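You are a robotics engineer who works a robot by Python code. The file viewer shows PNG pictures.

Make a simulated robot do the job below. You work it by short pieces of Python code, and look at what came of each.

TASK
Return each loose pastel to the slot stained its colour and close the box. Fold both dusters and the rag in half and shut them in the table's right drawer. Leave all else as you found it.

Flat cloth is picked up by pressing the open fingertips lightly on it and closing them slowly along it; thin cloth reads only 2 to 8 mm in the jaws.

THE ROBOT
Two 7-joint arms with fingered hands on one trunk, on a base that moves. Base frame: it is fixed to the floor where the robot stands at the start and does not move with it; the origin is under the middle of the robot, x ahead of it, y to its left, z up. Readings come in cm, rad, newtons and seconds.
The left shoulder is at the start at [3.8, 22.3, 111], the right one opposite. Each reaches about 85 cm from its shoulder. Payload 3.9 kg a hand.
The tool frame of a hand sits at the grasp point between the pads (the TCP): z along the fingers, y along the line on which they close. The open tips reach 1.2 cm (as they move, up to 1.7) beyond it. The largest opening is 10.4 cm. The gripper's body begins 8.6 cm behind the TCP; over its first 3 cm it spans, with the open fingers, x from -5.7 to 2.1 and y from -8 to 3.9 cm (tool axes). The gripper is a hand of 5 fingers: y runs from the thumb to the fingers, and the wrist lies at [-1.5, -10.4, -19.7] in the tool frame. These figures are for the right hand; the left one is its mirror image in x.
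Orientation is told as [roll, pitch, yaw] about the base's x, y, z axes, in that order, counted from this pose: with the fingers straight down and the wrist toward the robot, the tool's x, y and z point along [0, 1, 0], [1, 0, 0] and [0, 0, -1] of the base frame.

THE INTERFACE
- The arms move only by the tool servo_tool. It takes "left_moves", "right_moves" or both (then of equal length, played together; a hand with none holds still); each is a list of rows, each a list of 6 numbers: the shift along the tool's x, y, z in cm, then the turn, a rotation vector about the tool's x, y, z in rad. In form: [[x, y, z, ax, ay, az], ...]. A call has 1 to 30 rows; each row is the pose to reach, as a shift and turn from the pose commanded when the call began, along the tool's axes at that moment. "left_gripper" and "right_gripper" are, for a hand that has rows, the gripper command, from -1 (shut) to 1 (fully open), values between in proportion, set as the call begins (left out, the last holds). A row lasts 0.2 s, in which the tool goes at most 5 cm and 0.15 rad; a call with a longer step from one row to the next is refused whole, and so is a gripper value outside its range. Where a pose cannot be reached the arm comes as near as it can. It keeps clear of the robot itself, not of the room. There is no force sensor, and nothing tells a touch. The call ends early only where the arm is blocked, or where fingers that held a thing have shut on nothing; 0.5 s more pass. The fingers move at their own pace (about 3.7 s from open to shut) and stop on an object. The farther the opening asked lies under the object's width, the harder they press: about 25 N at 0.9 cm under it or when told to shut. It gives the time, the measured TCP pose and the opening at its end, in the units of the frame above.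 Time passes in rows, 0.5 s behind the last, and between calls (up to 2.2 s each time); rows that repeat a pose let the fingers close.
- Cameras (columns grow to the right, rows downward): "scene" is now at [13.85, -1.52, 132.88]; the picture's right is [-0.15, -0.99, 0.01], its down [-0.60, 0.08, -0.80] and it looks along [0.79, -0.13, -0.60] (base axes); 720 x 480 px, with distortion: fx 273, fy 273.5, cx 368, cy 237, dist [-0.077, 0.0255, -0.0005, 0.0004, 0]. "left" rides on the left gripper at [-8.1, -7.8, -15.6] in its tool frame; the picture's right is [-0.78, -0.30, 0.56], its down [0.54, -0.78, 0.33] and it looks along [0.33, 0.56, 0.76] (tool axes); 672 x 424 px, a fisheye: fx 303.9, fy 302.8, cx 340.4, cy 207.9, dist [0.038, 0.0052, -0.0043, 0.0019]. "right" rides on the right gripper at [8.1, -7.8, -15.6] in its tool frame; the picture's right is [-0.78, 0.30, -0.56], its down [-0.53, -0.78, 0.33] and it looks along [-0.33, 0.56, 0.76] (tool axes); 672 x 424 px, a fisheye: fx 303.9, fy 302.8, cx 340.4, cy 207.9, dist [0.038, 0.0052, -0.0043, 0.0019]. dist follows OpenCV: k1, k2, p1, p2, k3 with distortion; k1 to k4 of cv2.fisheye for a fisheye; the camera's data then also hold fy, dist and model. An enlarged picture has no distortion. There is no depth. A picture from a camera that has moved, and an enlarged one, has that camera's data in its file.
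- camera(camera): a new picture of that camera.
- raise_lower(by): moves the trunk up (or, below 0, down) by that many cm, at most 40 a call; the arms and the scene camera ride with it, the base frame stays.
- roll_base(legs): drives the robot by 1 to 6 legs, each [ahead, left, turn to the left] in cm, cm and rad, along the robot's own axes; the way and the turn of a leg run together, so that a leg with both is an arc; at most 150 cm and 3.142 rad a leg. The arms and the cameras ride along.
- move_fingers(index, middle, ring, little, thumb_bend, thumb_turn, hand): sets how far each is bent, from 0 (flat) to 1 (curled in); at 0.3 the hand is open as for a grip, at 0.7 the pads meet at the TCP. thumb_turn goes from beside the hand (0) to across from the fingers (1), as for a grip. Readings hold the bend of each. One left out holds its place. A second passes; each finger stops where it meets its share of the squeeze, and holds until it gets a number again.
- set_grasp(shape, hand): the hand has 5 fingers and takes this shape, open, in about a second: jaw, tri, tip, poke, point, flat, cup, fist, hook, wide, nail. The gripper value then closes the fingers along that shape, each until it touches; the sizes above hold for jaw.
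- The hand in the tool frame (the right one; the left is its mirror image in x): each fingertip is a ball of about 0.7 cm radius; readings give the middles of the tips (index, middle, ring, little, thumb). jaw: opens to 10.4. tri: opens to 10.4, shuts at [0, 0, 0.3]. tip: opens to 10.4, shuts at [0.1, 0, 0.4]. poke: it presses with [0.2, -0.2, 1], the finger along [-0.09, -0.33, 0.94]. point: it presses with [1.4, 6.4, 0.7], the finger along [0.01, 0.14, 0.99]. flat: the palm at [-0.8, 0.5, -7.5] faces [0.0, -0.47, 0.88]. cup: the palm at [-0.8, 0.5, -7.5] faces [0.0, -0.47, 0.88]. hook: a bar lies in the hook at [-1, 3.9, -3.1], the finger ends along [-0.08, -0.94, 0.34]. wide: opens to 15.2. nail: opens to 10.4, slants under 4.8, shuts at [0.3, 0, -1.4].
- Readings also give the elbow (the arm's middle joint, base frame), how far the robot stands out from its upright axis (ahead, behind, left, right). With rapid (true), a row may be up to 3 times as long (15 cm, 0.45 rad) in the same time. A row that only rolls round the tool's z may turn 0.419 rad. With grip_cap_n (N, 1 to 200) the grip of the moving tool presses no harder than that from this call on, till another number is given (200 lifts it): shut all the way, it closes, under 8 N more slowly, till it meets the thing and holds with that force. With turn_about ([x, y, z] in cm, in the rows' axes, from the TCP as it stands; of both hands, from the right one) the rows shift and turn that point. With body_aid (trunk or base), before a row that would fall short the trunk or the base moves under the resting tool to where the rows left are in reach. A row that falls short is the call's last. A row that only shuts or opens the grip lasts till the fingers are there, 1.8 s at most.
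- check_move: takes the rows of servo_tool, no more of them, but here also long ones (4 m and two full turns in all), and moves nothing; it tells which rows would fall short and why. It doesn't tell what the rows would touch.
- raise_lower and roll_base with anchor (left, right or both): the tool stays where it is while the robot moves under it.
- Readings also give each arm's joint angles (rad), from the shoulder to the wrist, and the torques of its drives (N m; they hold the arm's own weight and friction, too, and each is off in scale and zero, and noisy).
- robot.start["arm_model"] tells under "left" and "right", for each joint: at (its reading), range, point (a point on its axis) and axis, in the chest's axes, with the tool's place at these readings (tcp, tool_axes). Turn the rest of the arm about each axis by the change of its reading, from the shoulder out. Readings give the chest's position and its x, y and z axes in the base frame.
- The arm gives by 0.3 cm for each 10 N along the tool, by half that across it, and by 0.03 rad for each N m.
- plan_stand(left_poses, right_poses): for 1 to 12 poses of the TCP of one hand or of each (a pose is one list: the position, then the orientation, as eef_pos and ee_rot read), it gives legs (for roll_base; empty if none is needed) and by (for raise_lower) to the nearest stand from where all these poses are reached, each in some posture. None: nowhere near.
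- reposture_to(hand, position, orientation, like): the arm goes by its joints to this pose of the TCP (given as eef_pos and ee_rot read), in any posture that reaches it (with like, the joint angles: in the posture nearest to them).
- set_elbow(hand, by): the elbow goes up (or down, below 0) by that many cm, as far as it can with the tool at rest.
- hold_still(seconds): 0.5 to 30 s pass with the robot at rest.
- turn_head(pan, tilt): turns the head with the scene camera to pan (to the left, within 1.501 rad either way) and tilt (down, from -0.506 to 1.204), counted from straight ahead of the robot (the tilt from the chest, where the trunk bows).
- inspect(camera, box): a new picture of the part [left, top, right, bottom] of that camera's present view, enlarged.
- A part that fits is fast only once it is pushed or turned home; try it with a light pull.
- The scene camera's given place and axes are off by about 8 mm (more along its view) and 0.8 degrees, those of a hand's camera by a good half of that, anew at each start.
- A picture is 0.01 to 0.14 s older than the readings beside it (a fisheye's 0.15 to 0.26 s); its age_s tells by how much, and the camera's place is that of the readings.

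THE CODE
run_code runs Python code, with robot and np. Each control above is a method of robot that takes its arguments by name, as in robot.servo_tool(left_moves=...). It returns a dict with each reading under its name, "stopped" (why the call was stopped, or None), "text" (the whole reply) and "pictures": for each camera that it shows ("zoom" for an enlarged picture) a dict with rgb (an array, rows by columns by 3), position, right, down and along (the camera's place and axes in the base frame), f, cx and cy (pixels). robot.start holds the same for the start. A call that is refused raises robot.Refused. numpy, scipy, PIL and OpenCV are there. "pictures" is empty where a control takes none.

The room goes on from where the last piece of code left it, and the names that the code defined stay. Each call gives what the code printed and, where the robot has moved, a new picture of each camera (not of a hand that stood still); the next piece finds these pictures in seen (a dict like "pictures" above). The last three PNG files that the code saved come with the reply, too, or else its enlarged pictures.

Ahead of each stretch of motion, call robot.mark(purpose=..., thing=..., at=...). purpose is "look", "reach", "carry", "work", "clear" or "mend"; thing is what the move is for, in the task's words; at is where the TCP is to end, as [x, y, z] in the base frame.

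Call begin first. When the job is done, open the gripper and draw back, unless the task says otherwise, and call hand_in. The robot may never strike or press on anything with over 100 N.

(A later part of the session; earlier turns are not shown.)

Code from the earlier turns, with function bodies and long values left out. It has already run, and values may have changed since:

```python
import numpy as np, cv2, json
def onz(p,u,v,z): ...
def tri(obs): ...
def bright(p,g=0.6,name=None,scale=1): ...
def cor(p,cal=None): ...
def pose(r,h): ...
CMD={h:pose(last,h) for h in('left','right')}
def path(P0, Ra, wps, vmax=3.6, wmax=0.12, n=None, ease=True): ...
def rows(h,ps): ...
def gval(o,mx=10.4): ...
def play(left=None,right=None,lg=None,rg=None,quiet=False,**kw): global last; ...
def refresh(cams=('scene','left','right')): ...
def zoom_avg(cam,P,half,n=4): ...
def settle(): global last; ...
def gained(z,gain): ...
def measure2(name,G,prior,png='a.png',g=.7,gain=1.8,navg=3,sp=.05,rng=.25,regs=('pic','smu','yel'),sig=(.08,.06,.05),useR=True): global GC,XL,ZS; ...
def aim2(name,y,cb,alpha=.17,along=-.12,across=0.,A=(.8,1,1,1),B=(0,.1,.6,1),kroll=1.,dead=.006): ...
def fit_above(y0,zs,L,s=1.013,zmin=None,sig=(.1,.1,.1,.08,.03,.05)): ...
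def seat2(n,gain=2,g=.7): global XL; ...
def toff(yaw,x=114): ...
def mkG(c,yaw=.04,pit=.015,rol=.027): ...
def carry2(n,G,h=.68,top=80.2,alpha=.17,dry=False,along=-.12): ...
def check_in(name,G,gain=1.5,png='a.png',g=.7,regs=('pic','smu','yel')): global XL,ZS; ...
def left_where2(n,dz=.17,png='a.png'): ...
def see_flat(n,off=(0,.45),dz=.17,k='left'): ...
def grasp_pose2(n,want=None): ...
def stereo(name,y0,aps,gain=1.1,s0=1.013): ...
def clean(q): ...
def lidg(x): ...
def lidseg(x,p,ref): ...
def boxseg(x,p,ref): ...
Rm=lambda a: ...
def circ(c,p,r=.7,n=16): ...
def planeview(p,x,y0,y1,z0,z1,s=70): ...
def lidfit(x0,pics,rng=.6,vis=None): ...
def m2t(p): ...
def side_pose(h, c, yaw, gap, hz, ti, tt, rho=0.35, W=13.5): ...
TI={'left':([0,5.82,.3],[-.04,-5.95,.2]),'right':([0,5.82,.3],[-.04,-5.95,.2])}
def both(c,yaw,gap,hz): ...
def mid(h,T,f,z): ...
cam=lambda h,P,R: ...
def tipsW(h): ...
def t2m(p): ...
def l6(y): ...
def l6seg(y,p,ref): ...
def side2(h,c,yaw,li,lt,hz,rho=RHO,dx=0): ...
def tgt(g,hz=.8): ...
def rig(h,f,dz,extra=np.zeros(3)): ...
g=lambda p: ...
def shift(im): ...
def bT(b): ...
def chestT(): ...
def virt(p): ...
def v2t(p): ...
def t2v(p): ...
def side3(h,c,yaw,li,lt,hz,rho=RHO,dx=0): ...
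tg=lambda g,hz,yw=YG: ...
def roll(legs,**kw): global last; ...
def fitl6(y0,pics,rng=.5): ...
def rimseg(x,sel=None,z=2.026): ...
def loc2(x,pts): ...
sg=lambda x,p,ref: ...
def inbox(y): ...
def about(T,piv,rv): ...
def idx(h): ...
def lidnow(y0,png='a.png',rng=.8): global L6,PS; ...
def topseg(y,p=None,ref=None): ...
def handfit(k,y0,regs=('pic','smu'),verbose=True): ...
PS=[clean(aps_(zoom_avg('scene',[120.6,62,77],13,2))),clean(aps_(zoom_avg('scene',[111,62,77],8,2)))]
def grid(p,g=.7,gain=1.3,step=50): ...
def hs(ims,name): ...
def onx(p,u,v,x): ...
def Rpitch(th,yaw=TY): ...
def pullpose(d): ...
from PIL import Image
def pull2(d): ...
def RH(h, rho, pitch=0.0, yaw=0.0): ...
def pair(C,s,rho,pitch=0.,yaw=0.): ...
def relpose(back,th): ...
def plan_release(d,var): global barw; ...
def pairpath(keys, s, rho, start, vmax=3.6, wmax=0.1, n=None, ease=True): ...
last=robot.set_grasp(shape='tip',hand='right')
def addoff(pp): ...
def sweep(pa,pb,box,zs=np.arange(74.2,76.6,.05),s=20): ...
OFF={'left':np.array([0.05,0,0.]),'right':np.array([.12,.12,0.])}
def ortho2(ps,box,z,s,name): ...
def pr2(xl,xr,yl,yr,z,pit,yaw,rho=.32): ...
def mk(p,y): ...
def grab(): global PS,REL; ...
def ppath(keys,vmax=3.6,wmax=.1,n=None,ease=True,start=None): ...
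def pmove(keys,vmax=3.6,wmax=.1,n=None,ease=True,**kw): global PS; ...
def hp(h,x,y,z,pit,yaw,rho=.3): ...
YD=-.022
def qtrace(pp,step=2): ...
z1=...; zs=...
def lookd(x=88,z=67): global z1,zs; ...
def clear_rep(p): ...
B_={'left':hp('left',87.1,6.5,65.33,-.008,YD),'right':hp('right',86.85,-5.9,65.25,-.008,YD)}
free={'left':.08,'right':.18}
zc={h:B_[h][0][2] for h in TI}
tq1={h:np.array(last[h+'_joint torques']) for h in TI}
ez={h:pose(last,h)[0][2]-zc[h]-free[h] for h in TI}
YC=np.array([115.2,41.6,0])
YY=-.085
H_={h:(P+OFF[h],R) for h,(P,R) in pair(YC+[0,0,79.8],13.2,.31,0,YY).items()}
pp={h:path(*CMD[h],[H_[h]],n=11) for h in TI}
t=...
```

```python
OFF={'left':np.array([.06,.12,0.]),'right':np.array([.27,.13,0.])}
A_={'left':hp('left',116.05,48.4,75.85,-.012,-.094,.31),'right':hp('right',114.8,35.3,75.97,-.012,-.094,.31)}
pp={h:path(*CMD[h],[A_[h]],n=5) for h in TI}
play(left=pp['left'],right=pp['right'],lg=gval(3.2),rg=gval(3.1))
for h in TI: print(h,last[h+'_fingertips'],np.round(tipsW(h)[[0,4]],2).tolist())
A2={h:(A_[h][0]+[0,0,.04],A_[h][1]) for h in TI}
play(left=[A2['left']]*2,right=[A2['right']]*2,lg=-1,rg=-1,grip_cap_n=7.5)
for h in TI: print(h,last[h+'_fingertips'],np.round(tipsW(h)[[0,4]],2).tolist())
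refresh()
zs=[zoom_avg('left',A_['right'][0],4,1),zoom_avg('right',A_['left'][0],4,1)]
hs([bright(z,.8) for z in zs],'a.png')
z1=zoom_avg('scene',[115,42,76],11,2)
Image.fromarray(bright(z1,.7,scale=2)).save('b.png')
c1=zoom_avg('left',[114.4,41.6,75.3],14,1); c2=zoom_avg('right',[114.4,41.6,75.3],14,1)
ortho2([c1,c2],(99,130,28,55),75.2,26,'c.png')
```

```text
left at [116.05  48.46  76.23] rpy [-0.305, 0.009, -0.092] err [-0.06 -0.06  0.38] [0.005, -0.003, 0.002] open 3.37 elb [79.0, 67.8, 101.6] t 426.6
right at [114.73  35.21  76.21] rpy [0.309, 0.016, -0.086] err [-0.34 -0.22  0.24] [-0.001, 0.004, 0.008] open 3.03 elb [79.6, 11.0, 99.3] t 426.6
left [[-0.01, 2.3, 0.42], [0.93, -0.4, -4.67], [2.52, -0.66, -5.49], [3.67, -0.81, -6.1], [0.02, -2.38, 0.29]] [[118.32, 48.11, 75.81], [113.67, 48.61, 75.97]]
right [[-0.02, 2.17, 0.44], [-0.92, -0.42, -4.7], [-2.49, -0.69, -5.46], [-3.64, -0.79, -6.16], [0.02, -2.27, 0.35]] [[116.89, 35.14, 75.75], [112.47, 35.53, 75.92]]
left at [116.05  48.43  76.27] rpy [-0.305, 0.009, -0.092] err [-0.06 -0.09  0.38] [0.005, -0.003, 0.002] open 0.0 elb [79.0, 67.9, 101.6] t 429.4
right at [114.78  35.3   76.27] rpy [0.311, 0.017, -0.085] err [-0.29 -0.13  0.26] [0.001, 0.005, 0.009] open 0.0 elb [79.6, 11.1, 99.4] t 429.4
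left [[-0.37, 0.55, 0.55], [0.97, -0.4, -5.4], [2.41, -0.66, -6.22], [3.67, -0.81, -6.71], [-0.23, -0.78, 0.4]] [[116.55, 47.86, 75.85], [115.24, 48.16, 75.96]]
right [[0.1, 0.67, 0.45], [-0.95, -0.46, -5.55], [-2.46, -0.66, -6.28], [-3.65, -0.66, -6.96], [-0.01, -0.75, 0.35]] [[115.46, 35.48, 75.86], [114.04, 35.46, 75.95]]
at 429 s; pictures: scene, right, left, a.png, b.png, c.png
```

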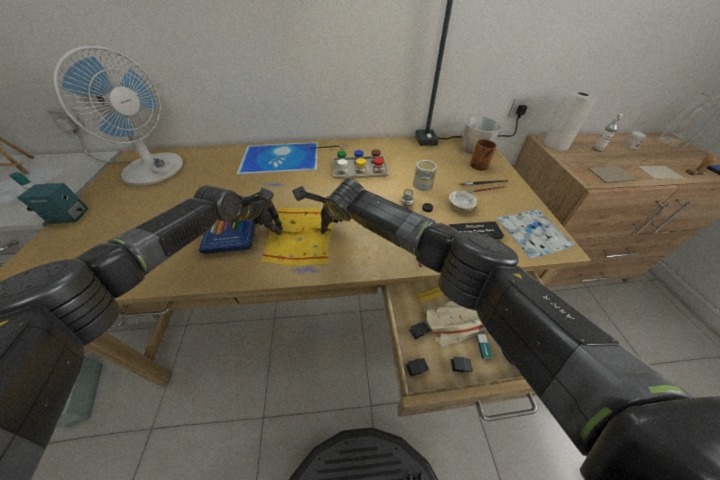

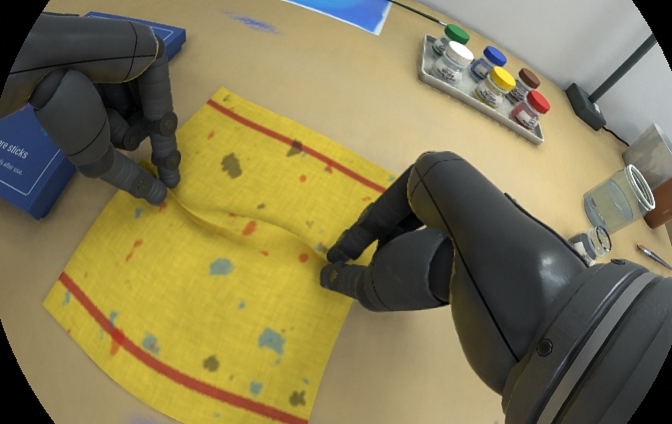

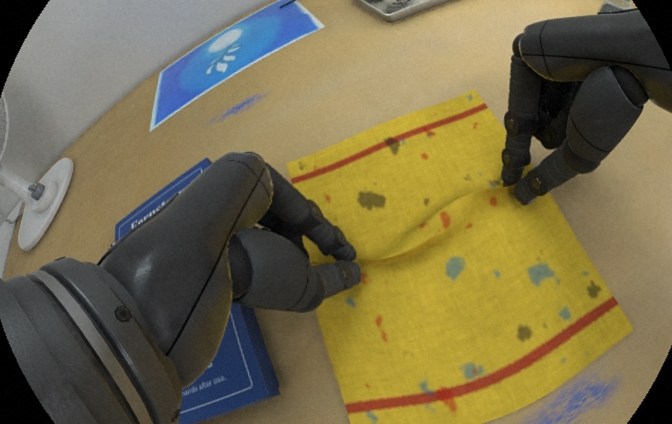

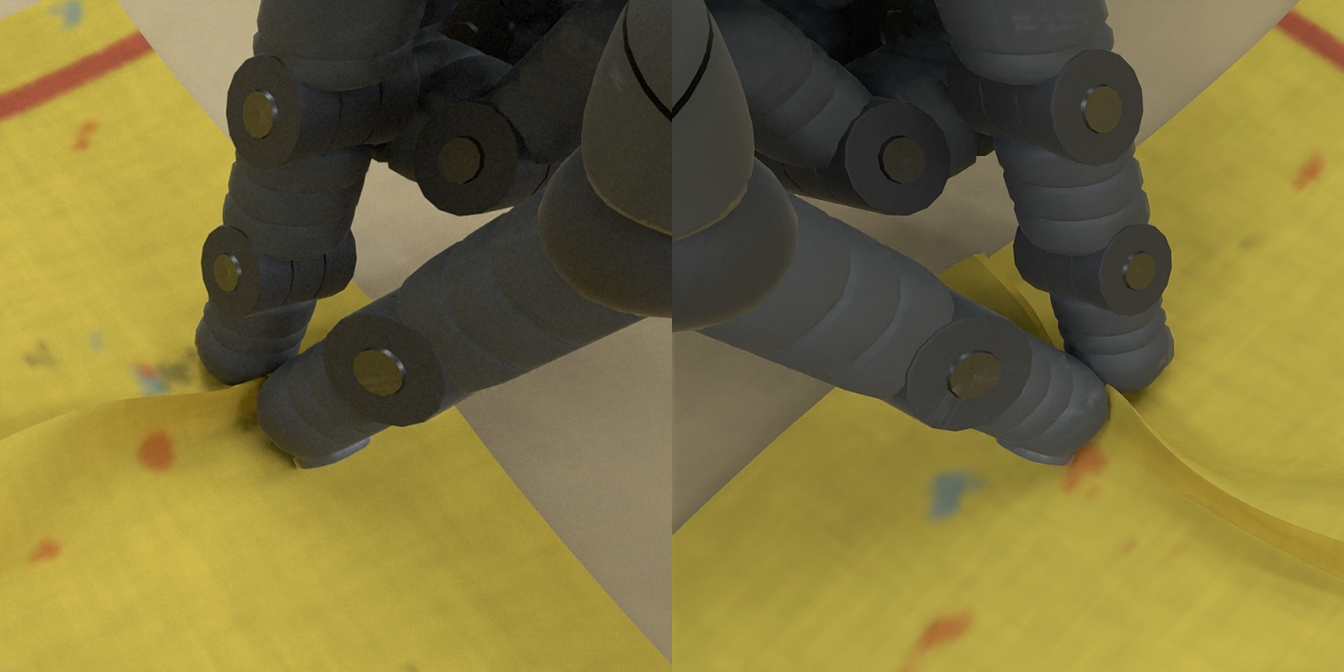

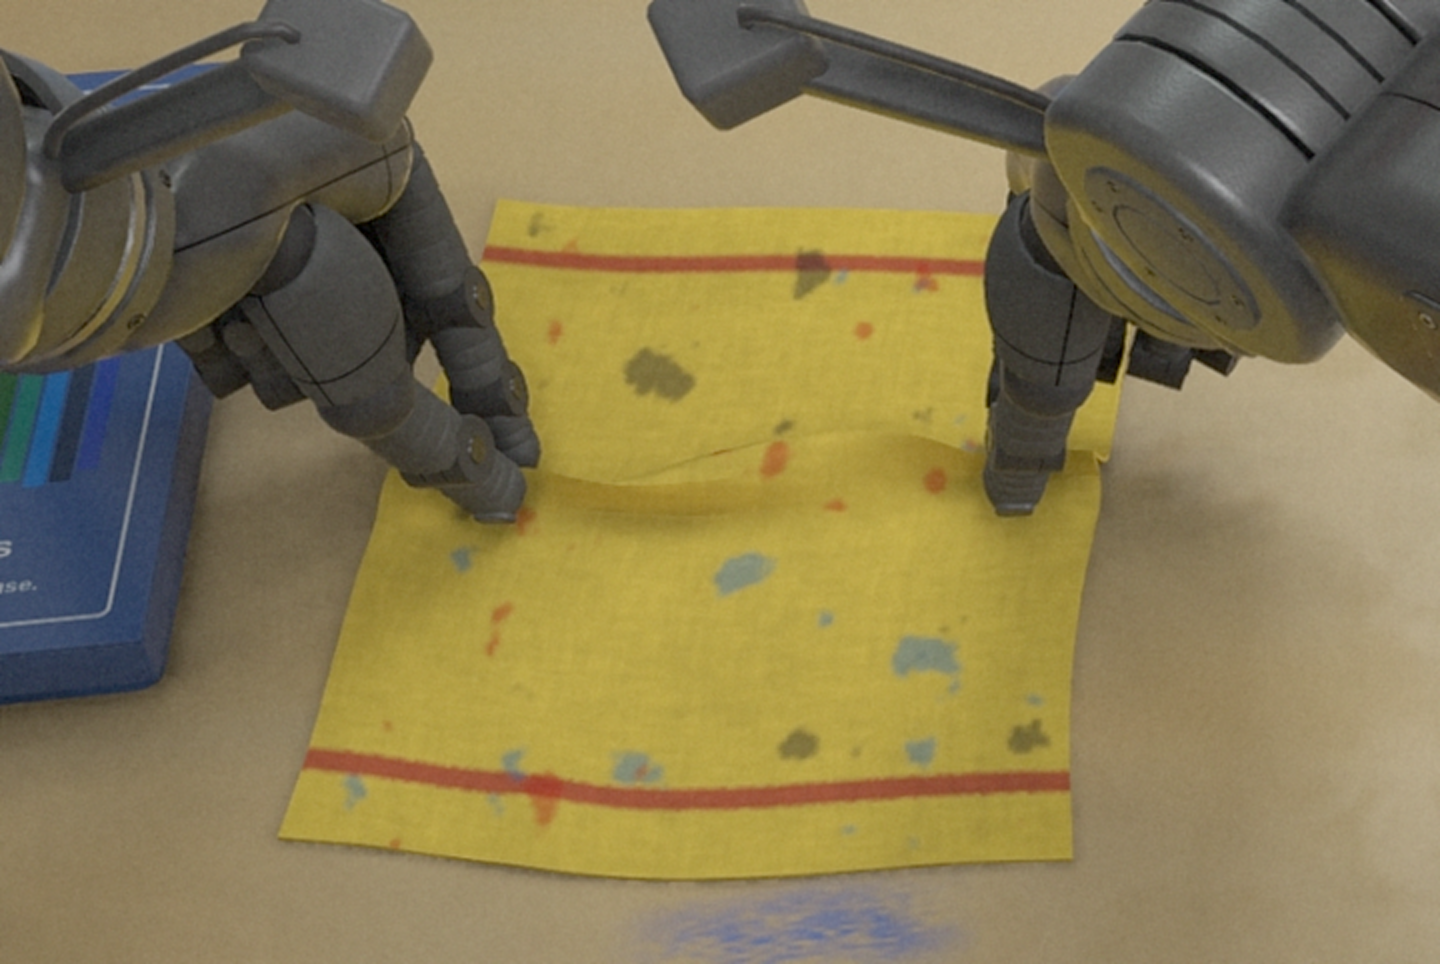

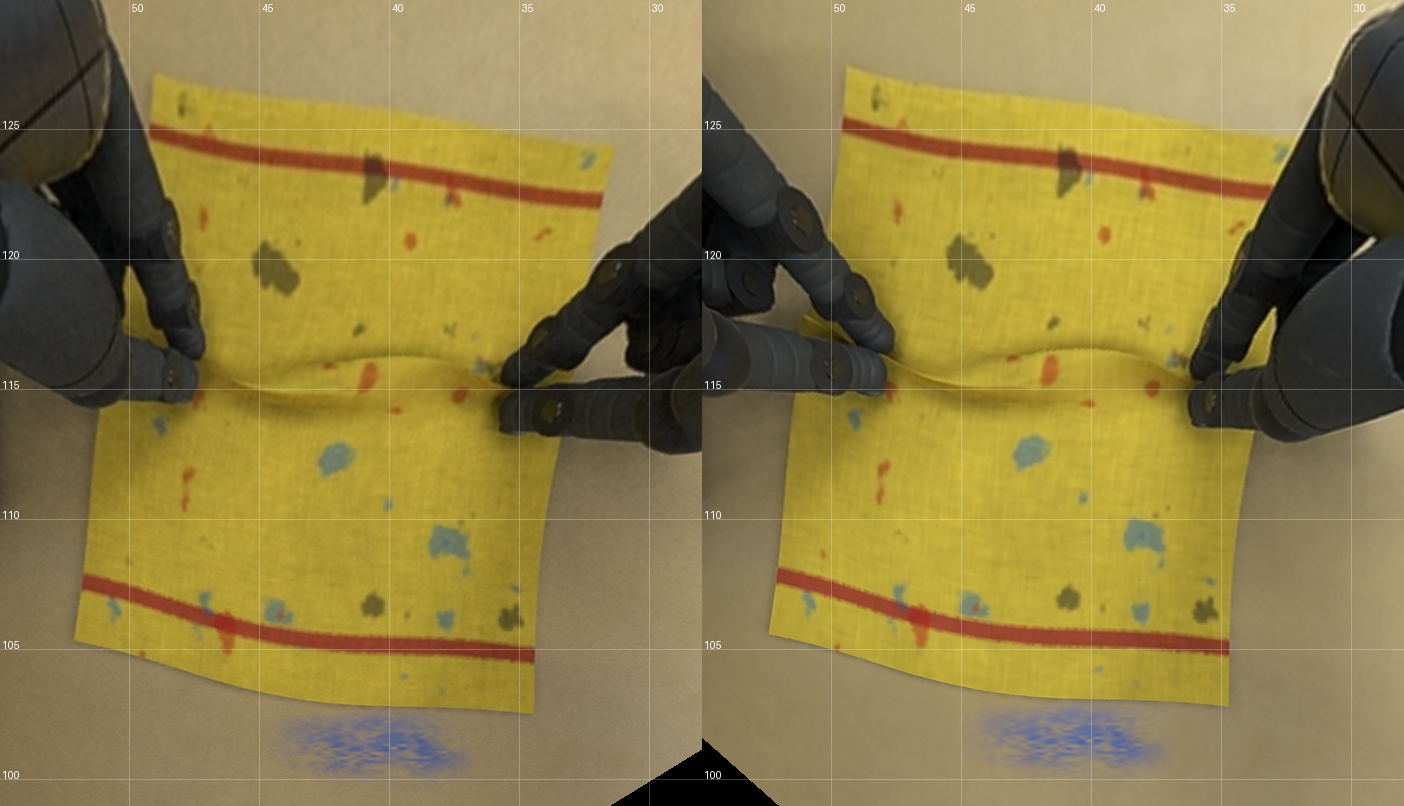

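```python
grab()
robot.mark(purpose='work',thing='yellow duster',at=[114.5,35.3,80.3])
pmove([(PS[0]+[-.1,0,1.8],0,PS[2]),(PS[0]+[-.4,0,4.3],0,PS[2]+.005)],vmax=1.2)
for h in TI: print(h,last[h+'_fingertips'],last[h+'_opening'])
settle(); refresh()
z1=zoom_avg('scene',[115,42,78],11,2)
Image.fromarray(bright(z1,.7,scale=2)).save('b.png')
zs=[zoom_avg('left',CMD['right'][0],4,1),zoom_avg('right',CMD['left'][0],4,1)]
hs([bright(z,.8) for z in zs],'a.png')
```

```text
pair [115.59  41.97  75.95] -0.07928342153018317 13.131797287500287
left at [115.62  48.47  80.32] rpy [-0.305, 0.01, -0.084] err [-0.06 -0.05  0.13] [0.005, -0.002, 0.005] open 0.0 elb [78.7, 69.5, 103.5] t 430.8
right at [114.42  35.24  80.32] rpy [0.309, 0.021, -0.085] err [-0.28 -0.19  0.01] [-0.0, 0.009, 0.004] open 0.0 elb [80.3, 9.2, 101.2] t 430.8
left [[-0.37, 0.55, 0.55], [0.87, -0.32, -5.77], [2.51, -0.37, -6.65], [3.74, -0.52, -6.97], [-0.23, -0.78, 0.4]] 0.0
right [[0.16, 0.72, 0.49], [-0.86, -0.35, -5.3], [-2.5, -0.48, -6.22], [-3.6, -0.7, -6.75], [-0.02, -0.88, 0.43]] 0.0
at 431 s; pictures: scene, right, left, b.png, a.png
```

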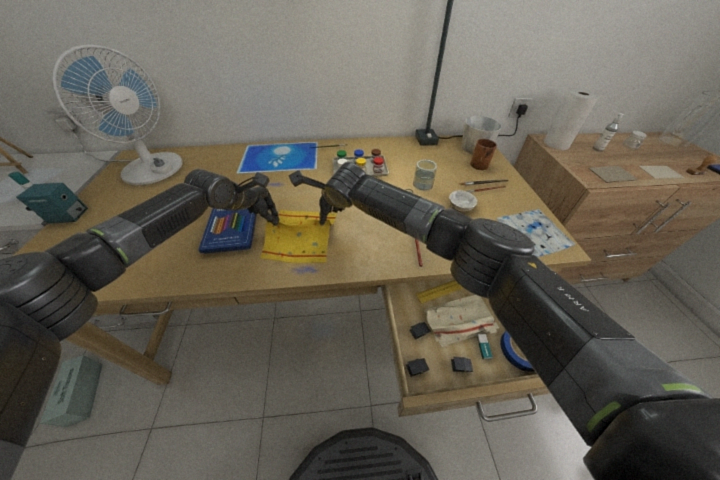

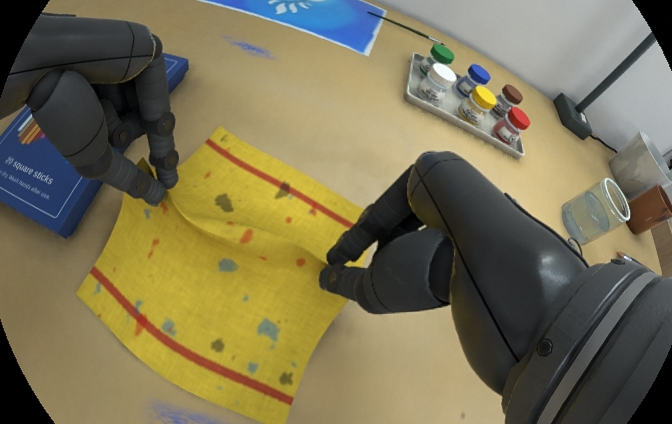

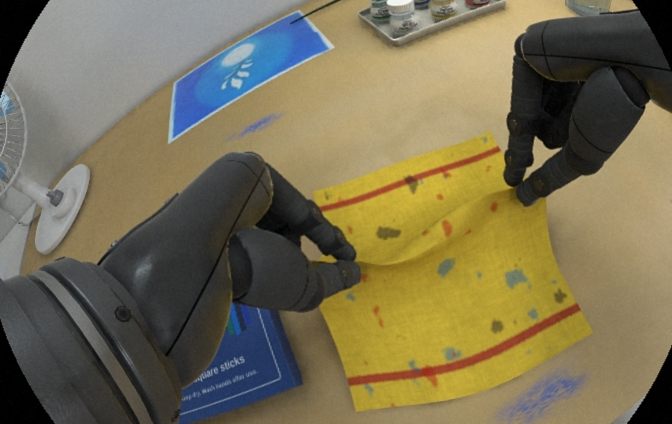

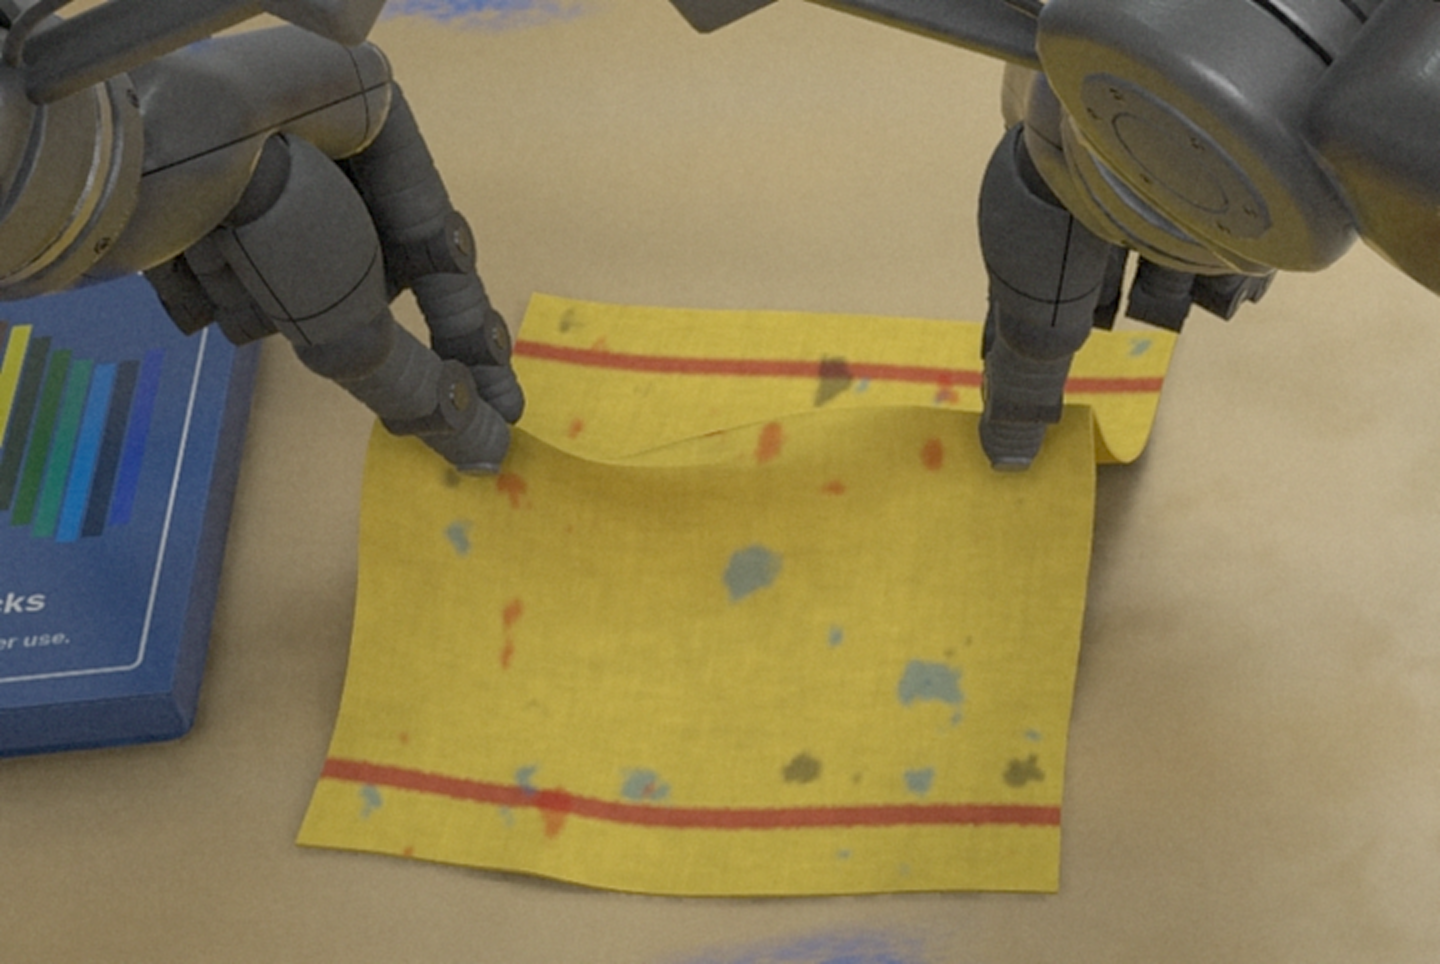

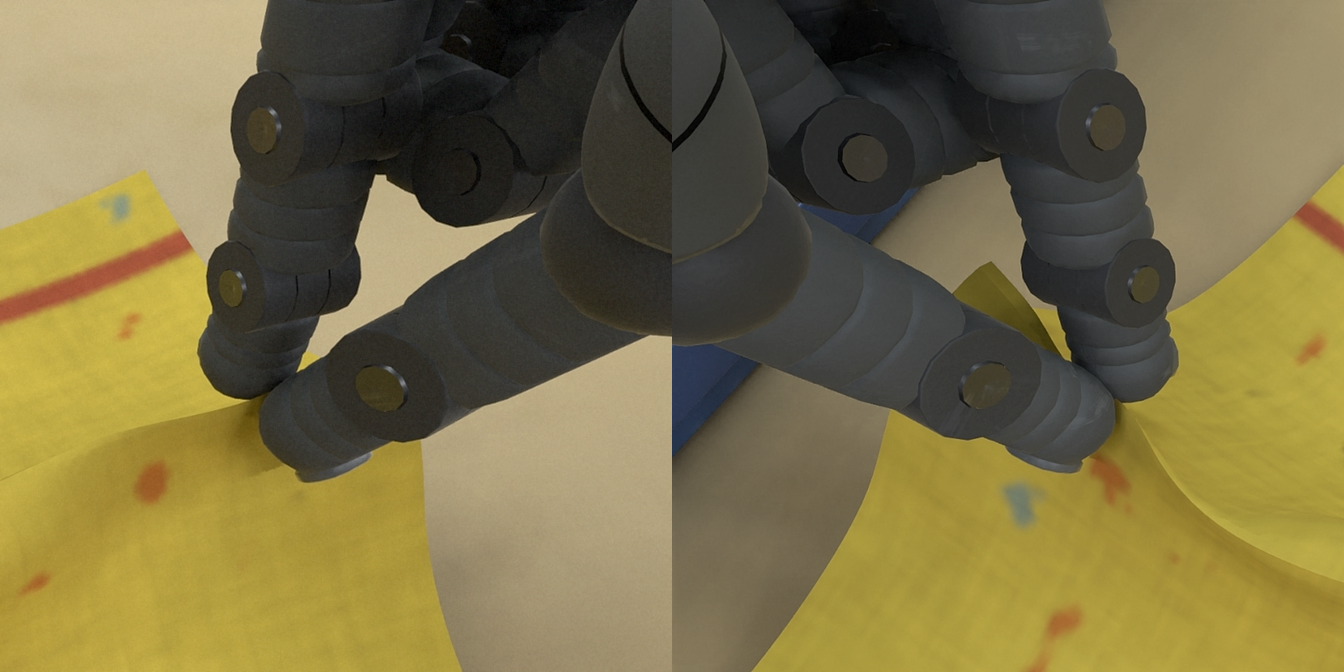

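```python
keys=[([113,41.8,86],0,-.07),([106,39,90.3],0,-.05),([93.3,32.8,89.5],0,YD)]
pp=ppath(keys,n=15); print(np.linalg.norm(np.diff([q[0] for q in pp['left']],axis=0),axis=1).round(1))
t=robot.check_move(left_moves=rows('left',pp['left']),right_moves=rows('right',pp['right']))['text'].split('\n')[0]; print(t); qtrace(pp)
if t.startswith('every'):
    robot.mark(purpose='carry',thing='yellow duster',at=[92,-5,89.5])
    pmove(keys,n=15)
    for h in TI: print(h,last[h+'_fingertips'],last[h+'_opening'])
    refresh(('scene',)); z1=zoom_avg('scene',[93,33,84],12,1); Image.fromarray(bright(z1,.7,scale=2)).save('b.png')
```

```text
[1.3 1.6 1.7 1.9 2.5 2.8 2.7 2.5 2.5 2.4 2.2 1.9 1.5 1.1]
every row is in reach
left q4 max 2.15 q6 min -1.21 q2 0.59 0.85 err 0.0 max dq 0.13
right q4 max 2.1 q6 min -1.38 q2 0.03 0.65 err 0.0 max dq 0.14
left at [93.32 39.14 89.54] rpy [-0.309, 0.012, -0.033] err [-0.12 -0.22  0.1 ] [0.001, -0.0, 0.004] open 0.0 elb [74.9, 76.0, 107.5] t 434.9
right at [92.93 25.9  89.71] rpy [0.311, 0.019, -0.038] err [-0.23 -0.34  0.15] [0.001, 0.007, -0.001] open 0.0 elb [74.0, -9.7, 102.2] t 434.9
left [[-0.37, 0.55, 0.55], [0.87, -0.32, -5.77], [2.51, -0.37, -6.65], [3.74, -0.52, -6.97], [-0.23, -0.78, 0.4]] 0.0
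right [[0.08, 0.47, 0.46], [-0.92, -0.3, -5.4], [-2.52, -0.63, -6.15], [-3.6, -0.7, -6.75], [-0.02, -0.88, 0.43]] 0.0
at 435 s; pictures: scene, right, left, b.png
```

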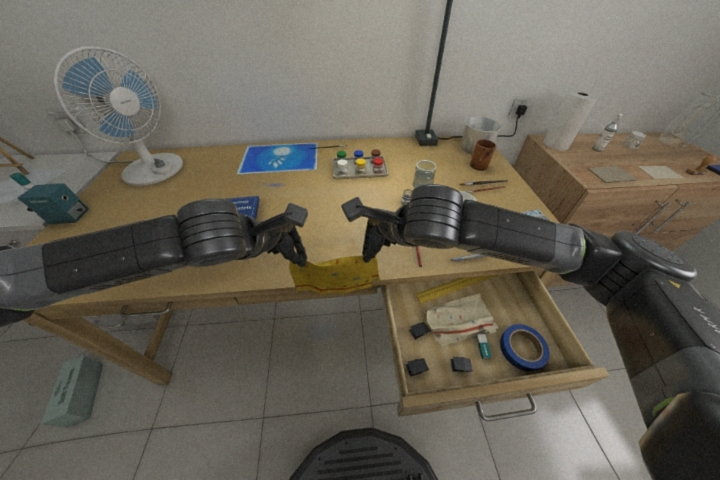

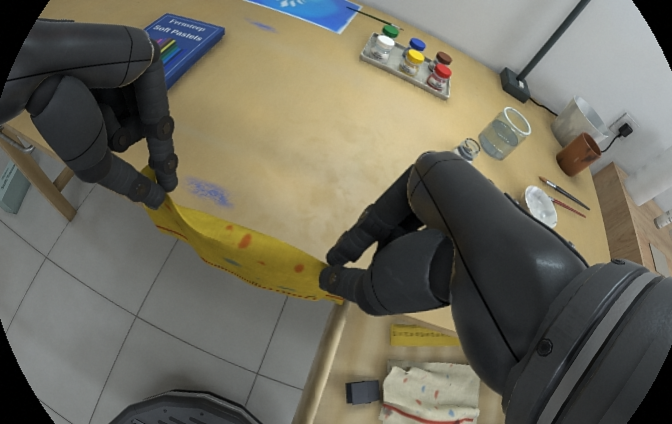

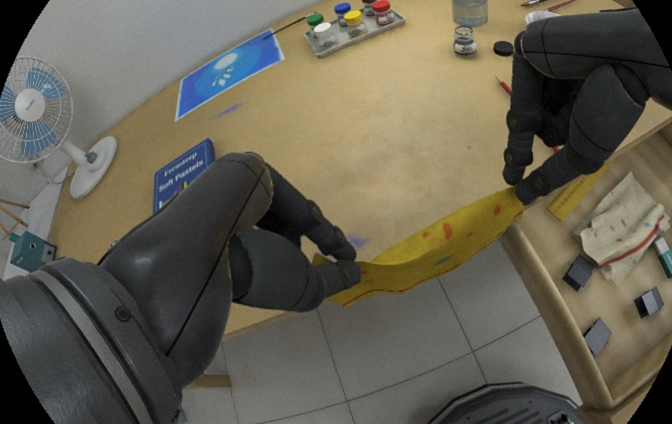

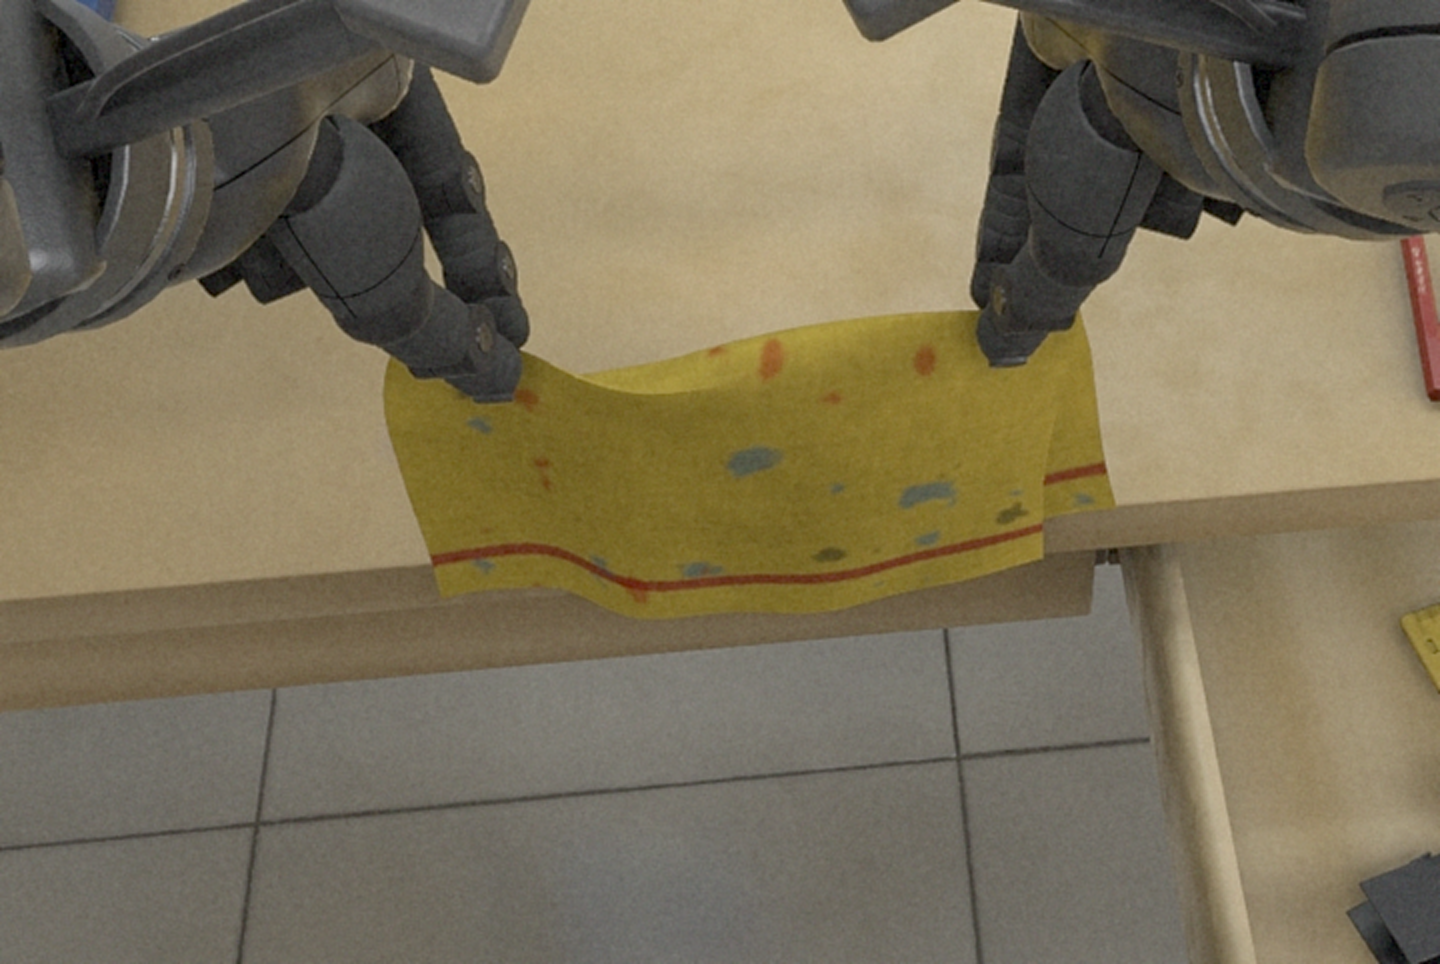

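```python
roll([[.8,-31.6,0]])
grab()
for h in TI: print(h,last[h+'_fingertips'],last[h+'_opening'])
settle(); refresh()
C_=PS[0]
z1=zoom_avg('scene',C_-[0,0,9],13,2); Image.fromarray(bright(z1,.7,scale=2)).save('b.png')
zs=[zoom_avg('left',C_-[0,0,9],11,1),zoom_avg('right',C_-[0,0,9],11,1)]
hs([bright(z,.8) for z in zs],'a.png')
```

```text
left [92.94  7.45 89.56] err [-0.1  -0.23  0.12]
right [92.46 -5.78 89.7 ] err [-0.25 -0.33  0.14]
base [45.93, 0.84, -0.042] chest [45.6, 0.54, 111.43] t 437.4 None
pair [92.88  1.11 89.5 ] -0.02571814892469701 13.13179728750028
left [[-0.37, 0.55, 0.55], [0.87, -0.32, -5.77], [2.51, -0.37, -6.65], [3.74, -0.52, -6.97], [-0.23, -0.78, 0.4]] 0.0
right [[0.08, 0.47, 0.46], [-0.92, -0.3, -5.4], [-2.52, -0.63, -6.15], [-3.6, -0.7, -6.75], [-0.02, -0.88, 0.43]] 0.0
at 438 s; pictures: scene, right, left, b.png, a.png
```

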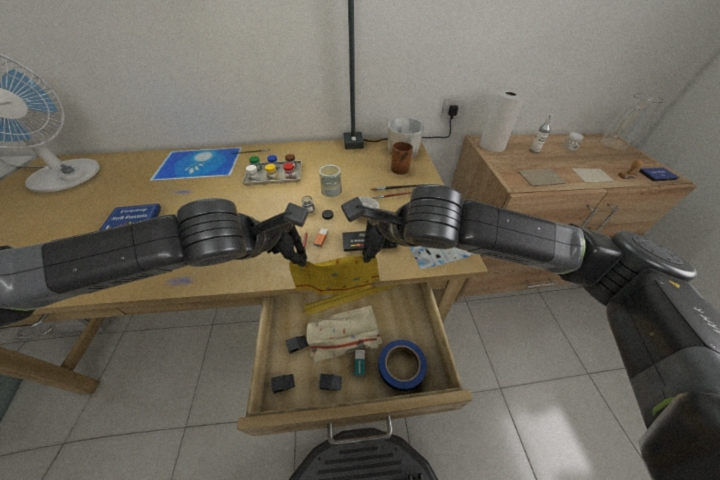

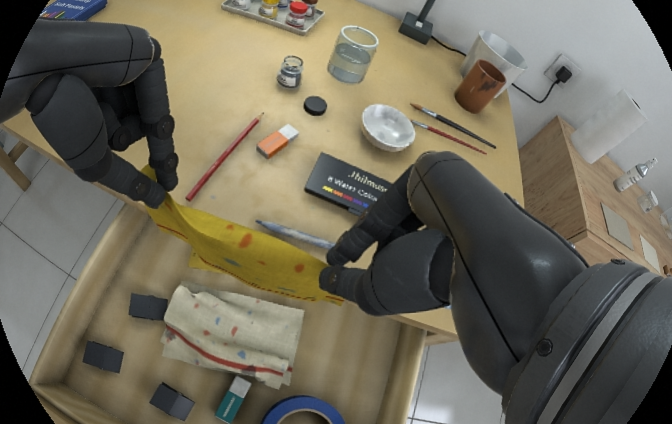

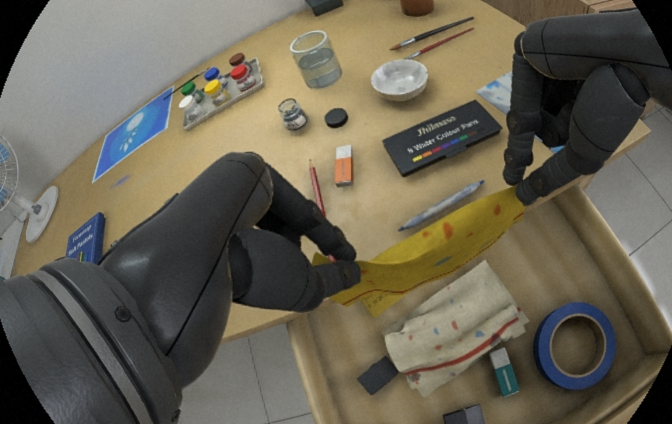

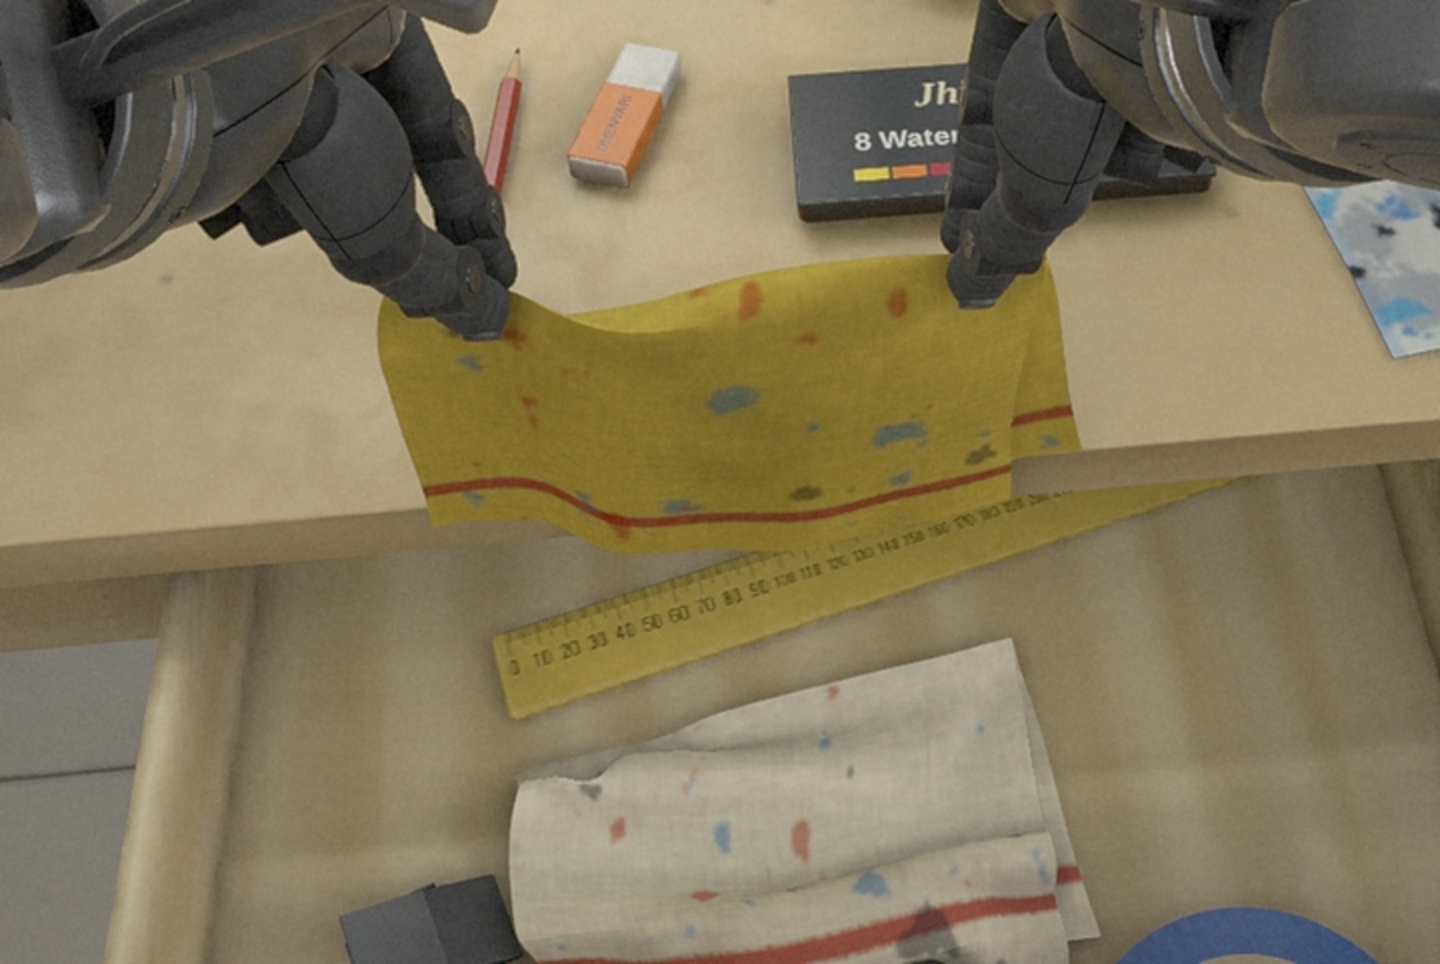

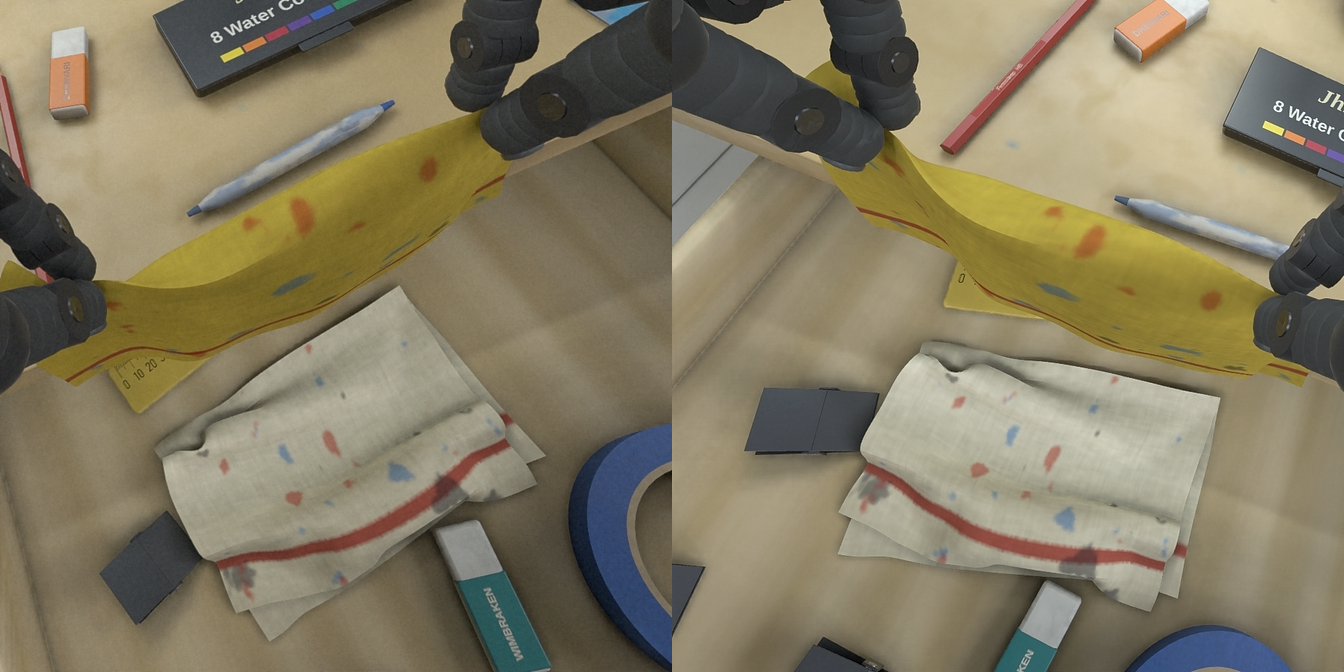

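```python
sc_=cor(z1); zl_,zr2=cor(zs[0]),cor(zs[1])
print('near-left',tri([(sc_,432/2,526/2),(zl_,77,388),(zr2,866-672,227)]))
print('near-right',tri([(sc_,1010/2,498/2),(zl_,498,196)]))
print('far-right',tri([(sc_,1081/2,448/2),(zr2,1301-672,387)]))
print('red on near stripe',tri([(sc_,622/2,522/2),(zl_,205,352)]))
print('white ruck blue',tri([(sc_,872/2,884/2),(zl_,400,473),(zr2,1066-672,518)]))
print('white red spot',tri([(sc_,800/2,840/2),(zl_,332,444),(zr2,1052-672,458)]))
print('white rear red',tri([(sc_,832/2,692/2),(zl_,310,348),(zr2,1114-672,381)]))
print('white grey left',tri([(sc_,591/2,791/2),(zl_,204,453),(zr2,951-672,379)]))
print('white rear right corner',tri([(sc_,1011/2,639/2),(zl_,399,286),(zr2,1220-672,397)]))
print('ruler corner',tri([(sc_,514/2,718/2),(zl_,137,413)]))
print('table edge',[onz(sc_,u/2,v/2,75.2).round(1).tolist() for u,v in ((100,537),(1300,430))])
```

```text
near-left (array([92.81,  9.93, 79.02]), [0.19, 0.03, 0.22])
near-right (array([91.45, -7.52, 80.52]), [1.08, 1.08])
far-right (array([93.17, -9.26, 78.46]), [0.18, 0.18])
red on near stripe (array([91.83,  4.31, 79.39]), [0.01, 0.01])
white ruck blue (array([85.54, -1.81, 67.11]), [0.2, 0.17, 0.32])
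white red spot (array([88.04,  0.28, 65.39]), [0.15, 0.16, 0.27])
white rear red (array([92.88, -1.24, 65.96]), [0.15, 0.12, 0.26])
white grey left (array([90.01,  6.85, 66.79]), [0.17, 0.09, 0.25])
white rear right corner (array([94.03, -7.56, 65.92]), [0.18, 0.18, 0.31])
ruler corner (array([93.65,  9.52, 65.25]), [0.09, 0.09])
table edge [[96.1, 20.6, 75.2], [95.1, -17.2, 75.2]]
at 438 s; pictures: none, as the robot has not moved
```

```python
YL=1.1
keys=[([93.1,YL,82],.05,YD),([92.9,YL,78.4],.12,YD),([90.8,YL,76.1],.2,YD),([87.3,YL,72.8],.3,YD),([84.2,YL,69.9],.38,YD),([82.4,YL,68.5],.42,YD)]
pp=ppath(keys,n=20); print(np.linalg.norm(np.diff([q[0] for q in pp['left']],axis=0),axis=1).round(1))
t=robot.check_move(left_moves=rows('left',pp['left']),right_moves=rows('right',pp['right']))['text'].split('left fing')[0]; print(t); qtrace(pp); clear_rep(pp)
if t.startswith('every'):
    robot.mark(purpose='carry',thing='yellow duster',at=[82.2,-5.5,68.5])
    pmove(keys,n=20)
    for h in TI: print(h,last[h+'_fingertips'],last[h+'_opening'])
    settle(); lookd(87); ortho2([zs[0],zs[1],z1],(76,99,-12,12),66,22,'c.png')
```

```text
[0.9 1.1 1.3 1.4 1.5 1.6 1.6 1.5 1.6 1.7 1.7 1.7 1.6 1.5 1.3 1.  0.8 0.6 0.5]
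every row is in reach

left q4 max 2.16 q6 min -1.19 q2 0.8 0.83 err 0.0 max dq 0.13
right q4 max 2.12 q6 min -1.38 q2 0.64 0.69 err 0.0 max dq 0.12
edge clearance 2.45 front clearance 2.83
left at [82.55  7.5  68.54] rpy [-0.304, -0.407, -0.035] err [-0.02 -0.16  0.09] [-0.0, 0.001, 0.003] open 0.0 elb [65.9, 43.9, 91.5] t 443.0
right at [81.87 -5.64 68.77] rpy [0.314, -0.4, -0.037] err [-0.36 -0.18  0.22] [-0.002, 0.008, 0.0] open 0.0 elb [60.8, -41.9, 88.2] t 443.0
left [[-0.37, 0.57, 0.58], [0.87, -0.32, -5.77], [2.51, -0.37, -6.65], [3.74, -0.52, -6.97], [-0.03, -0.68, 0.4]] 0.0
right [[0.08, 0.47, 0.46], [-0.92, -0.3, -5.4], [-2.52, -0.63, -6.15], [-3.6, -0.7, -6.75], [-0.02, -0.88, 0.43]] 0.0
at 444 s; pictures: scene, right, left, b.png, a.png, c.png
```

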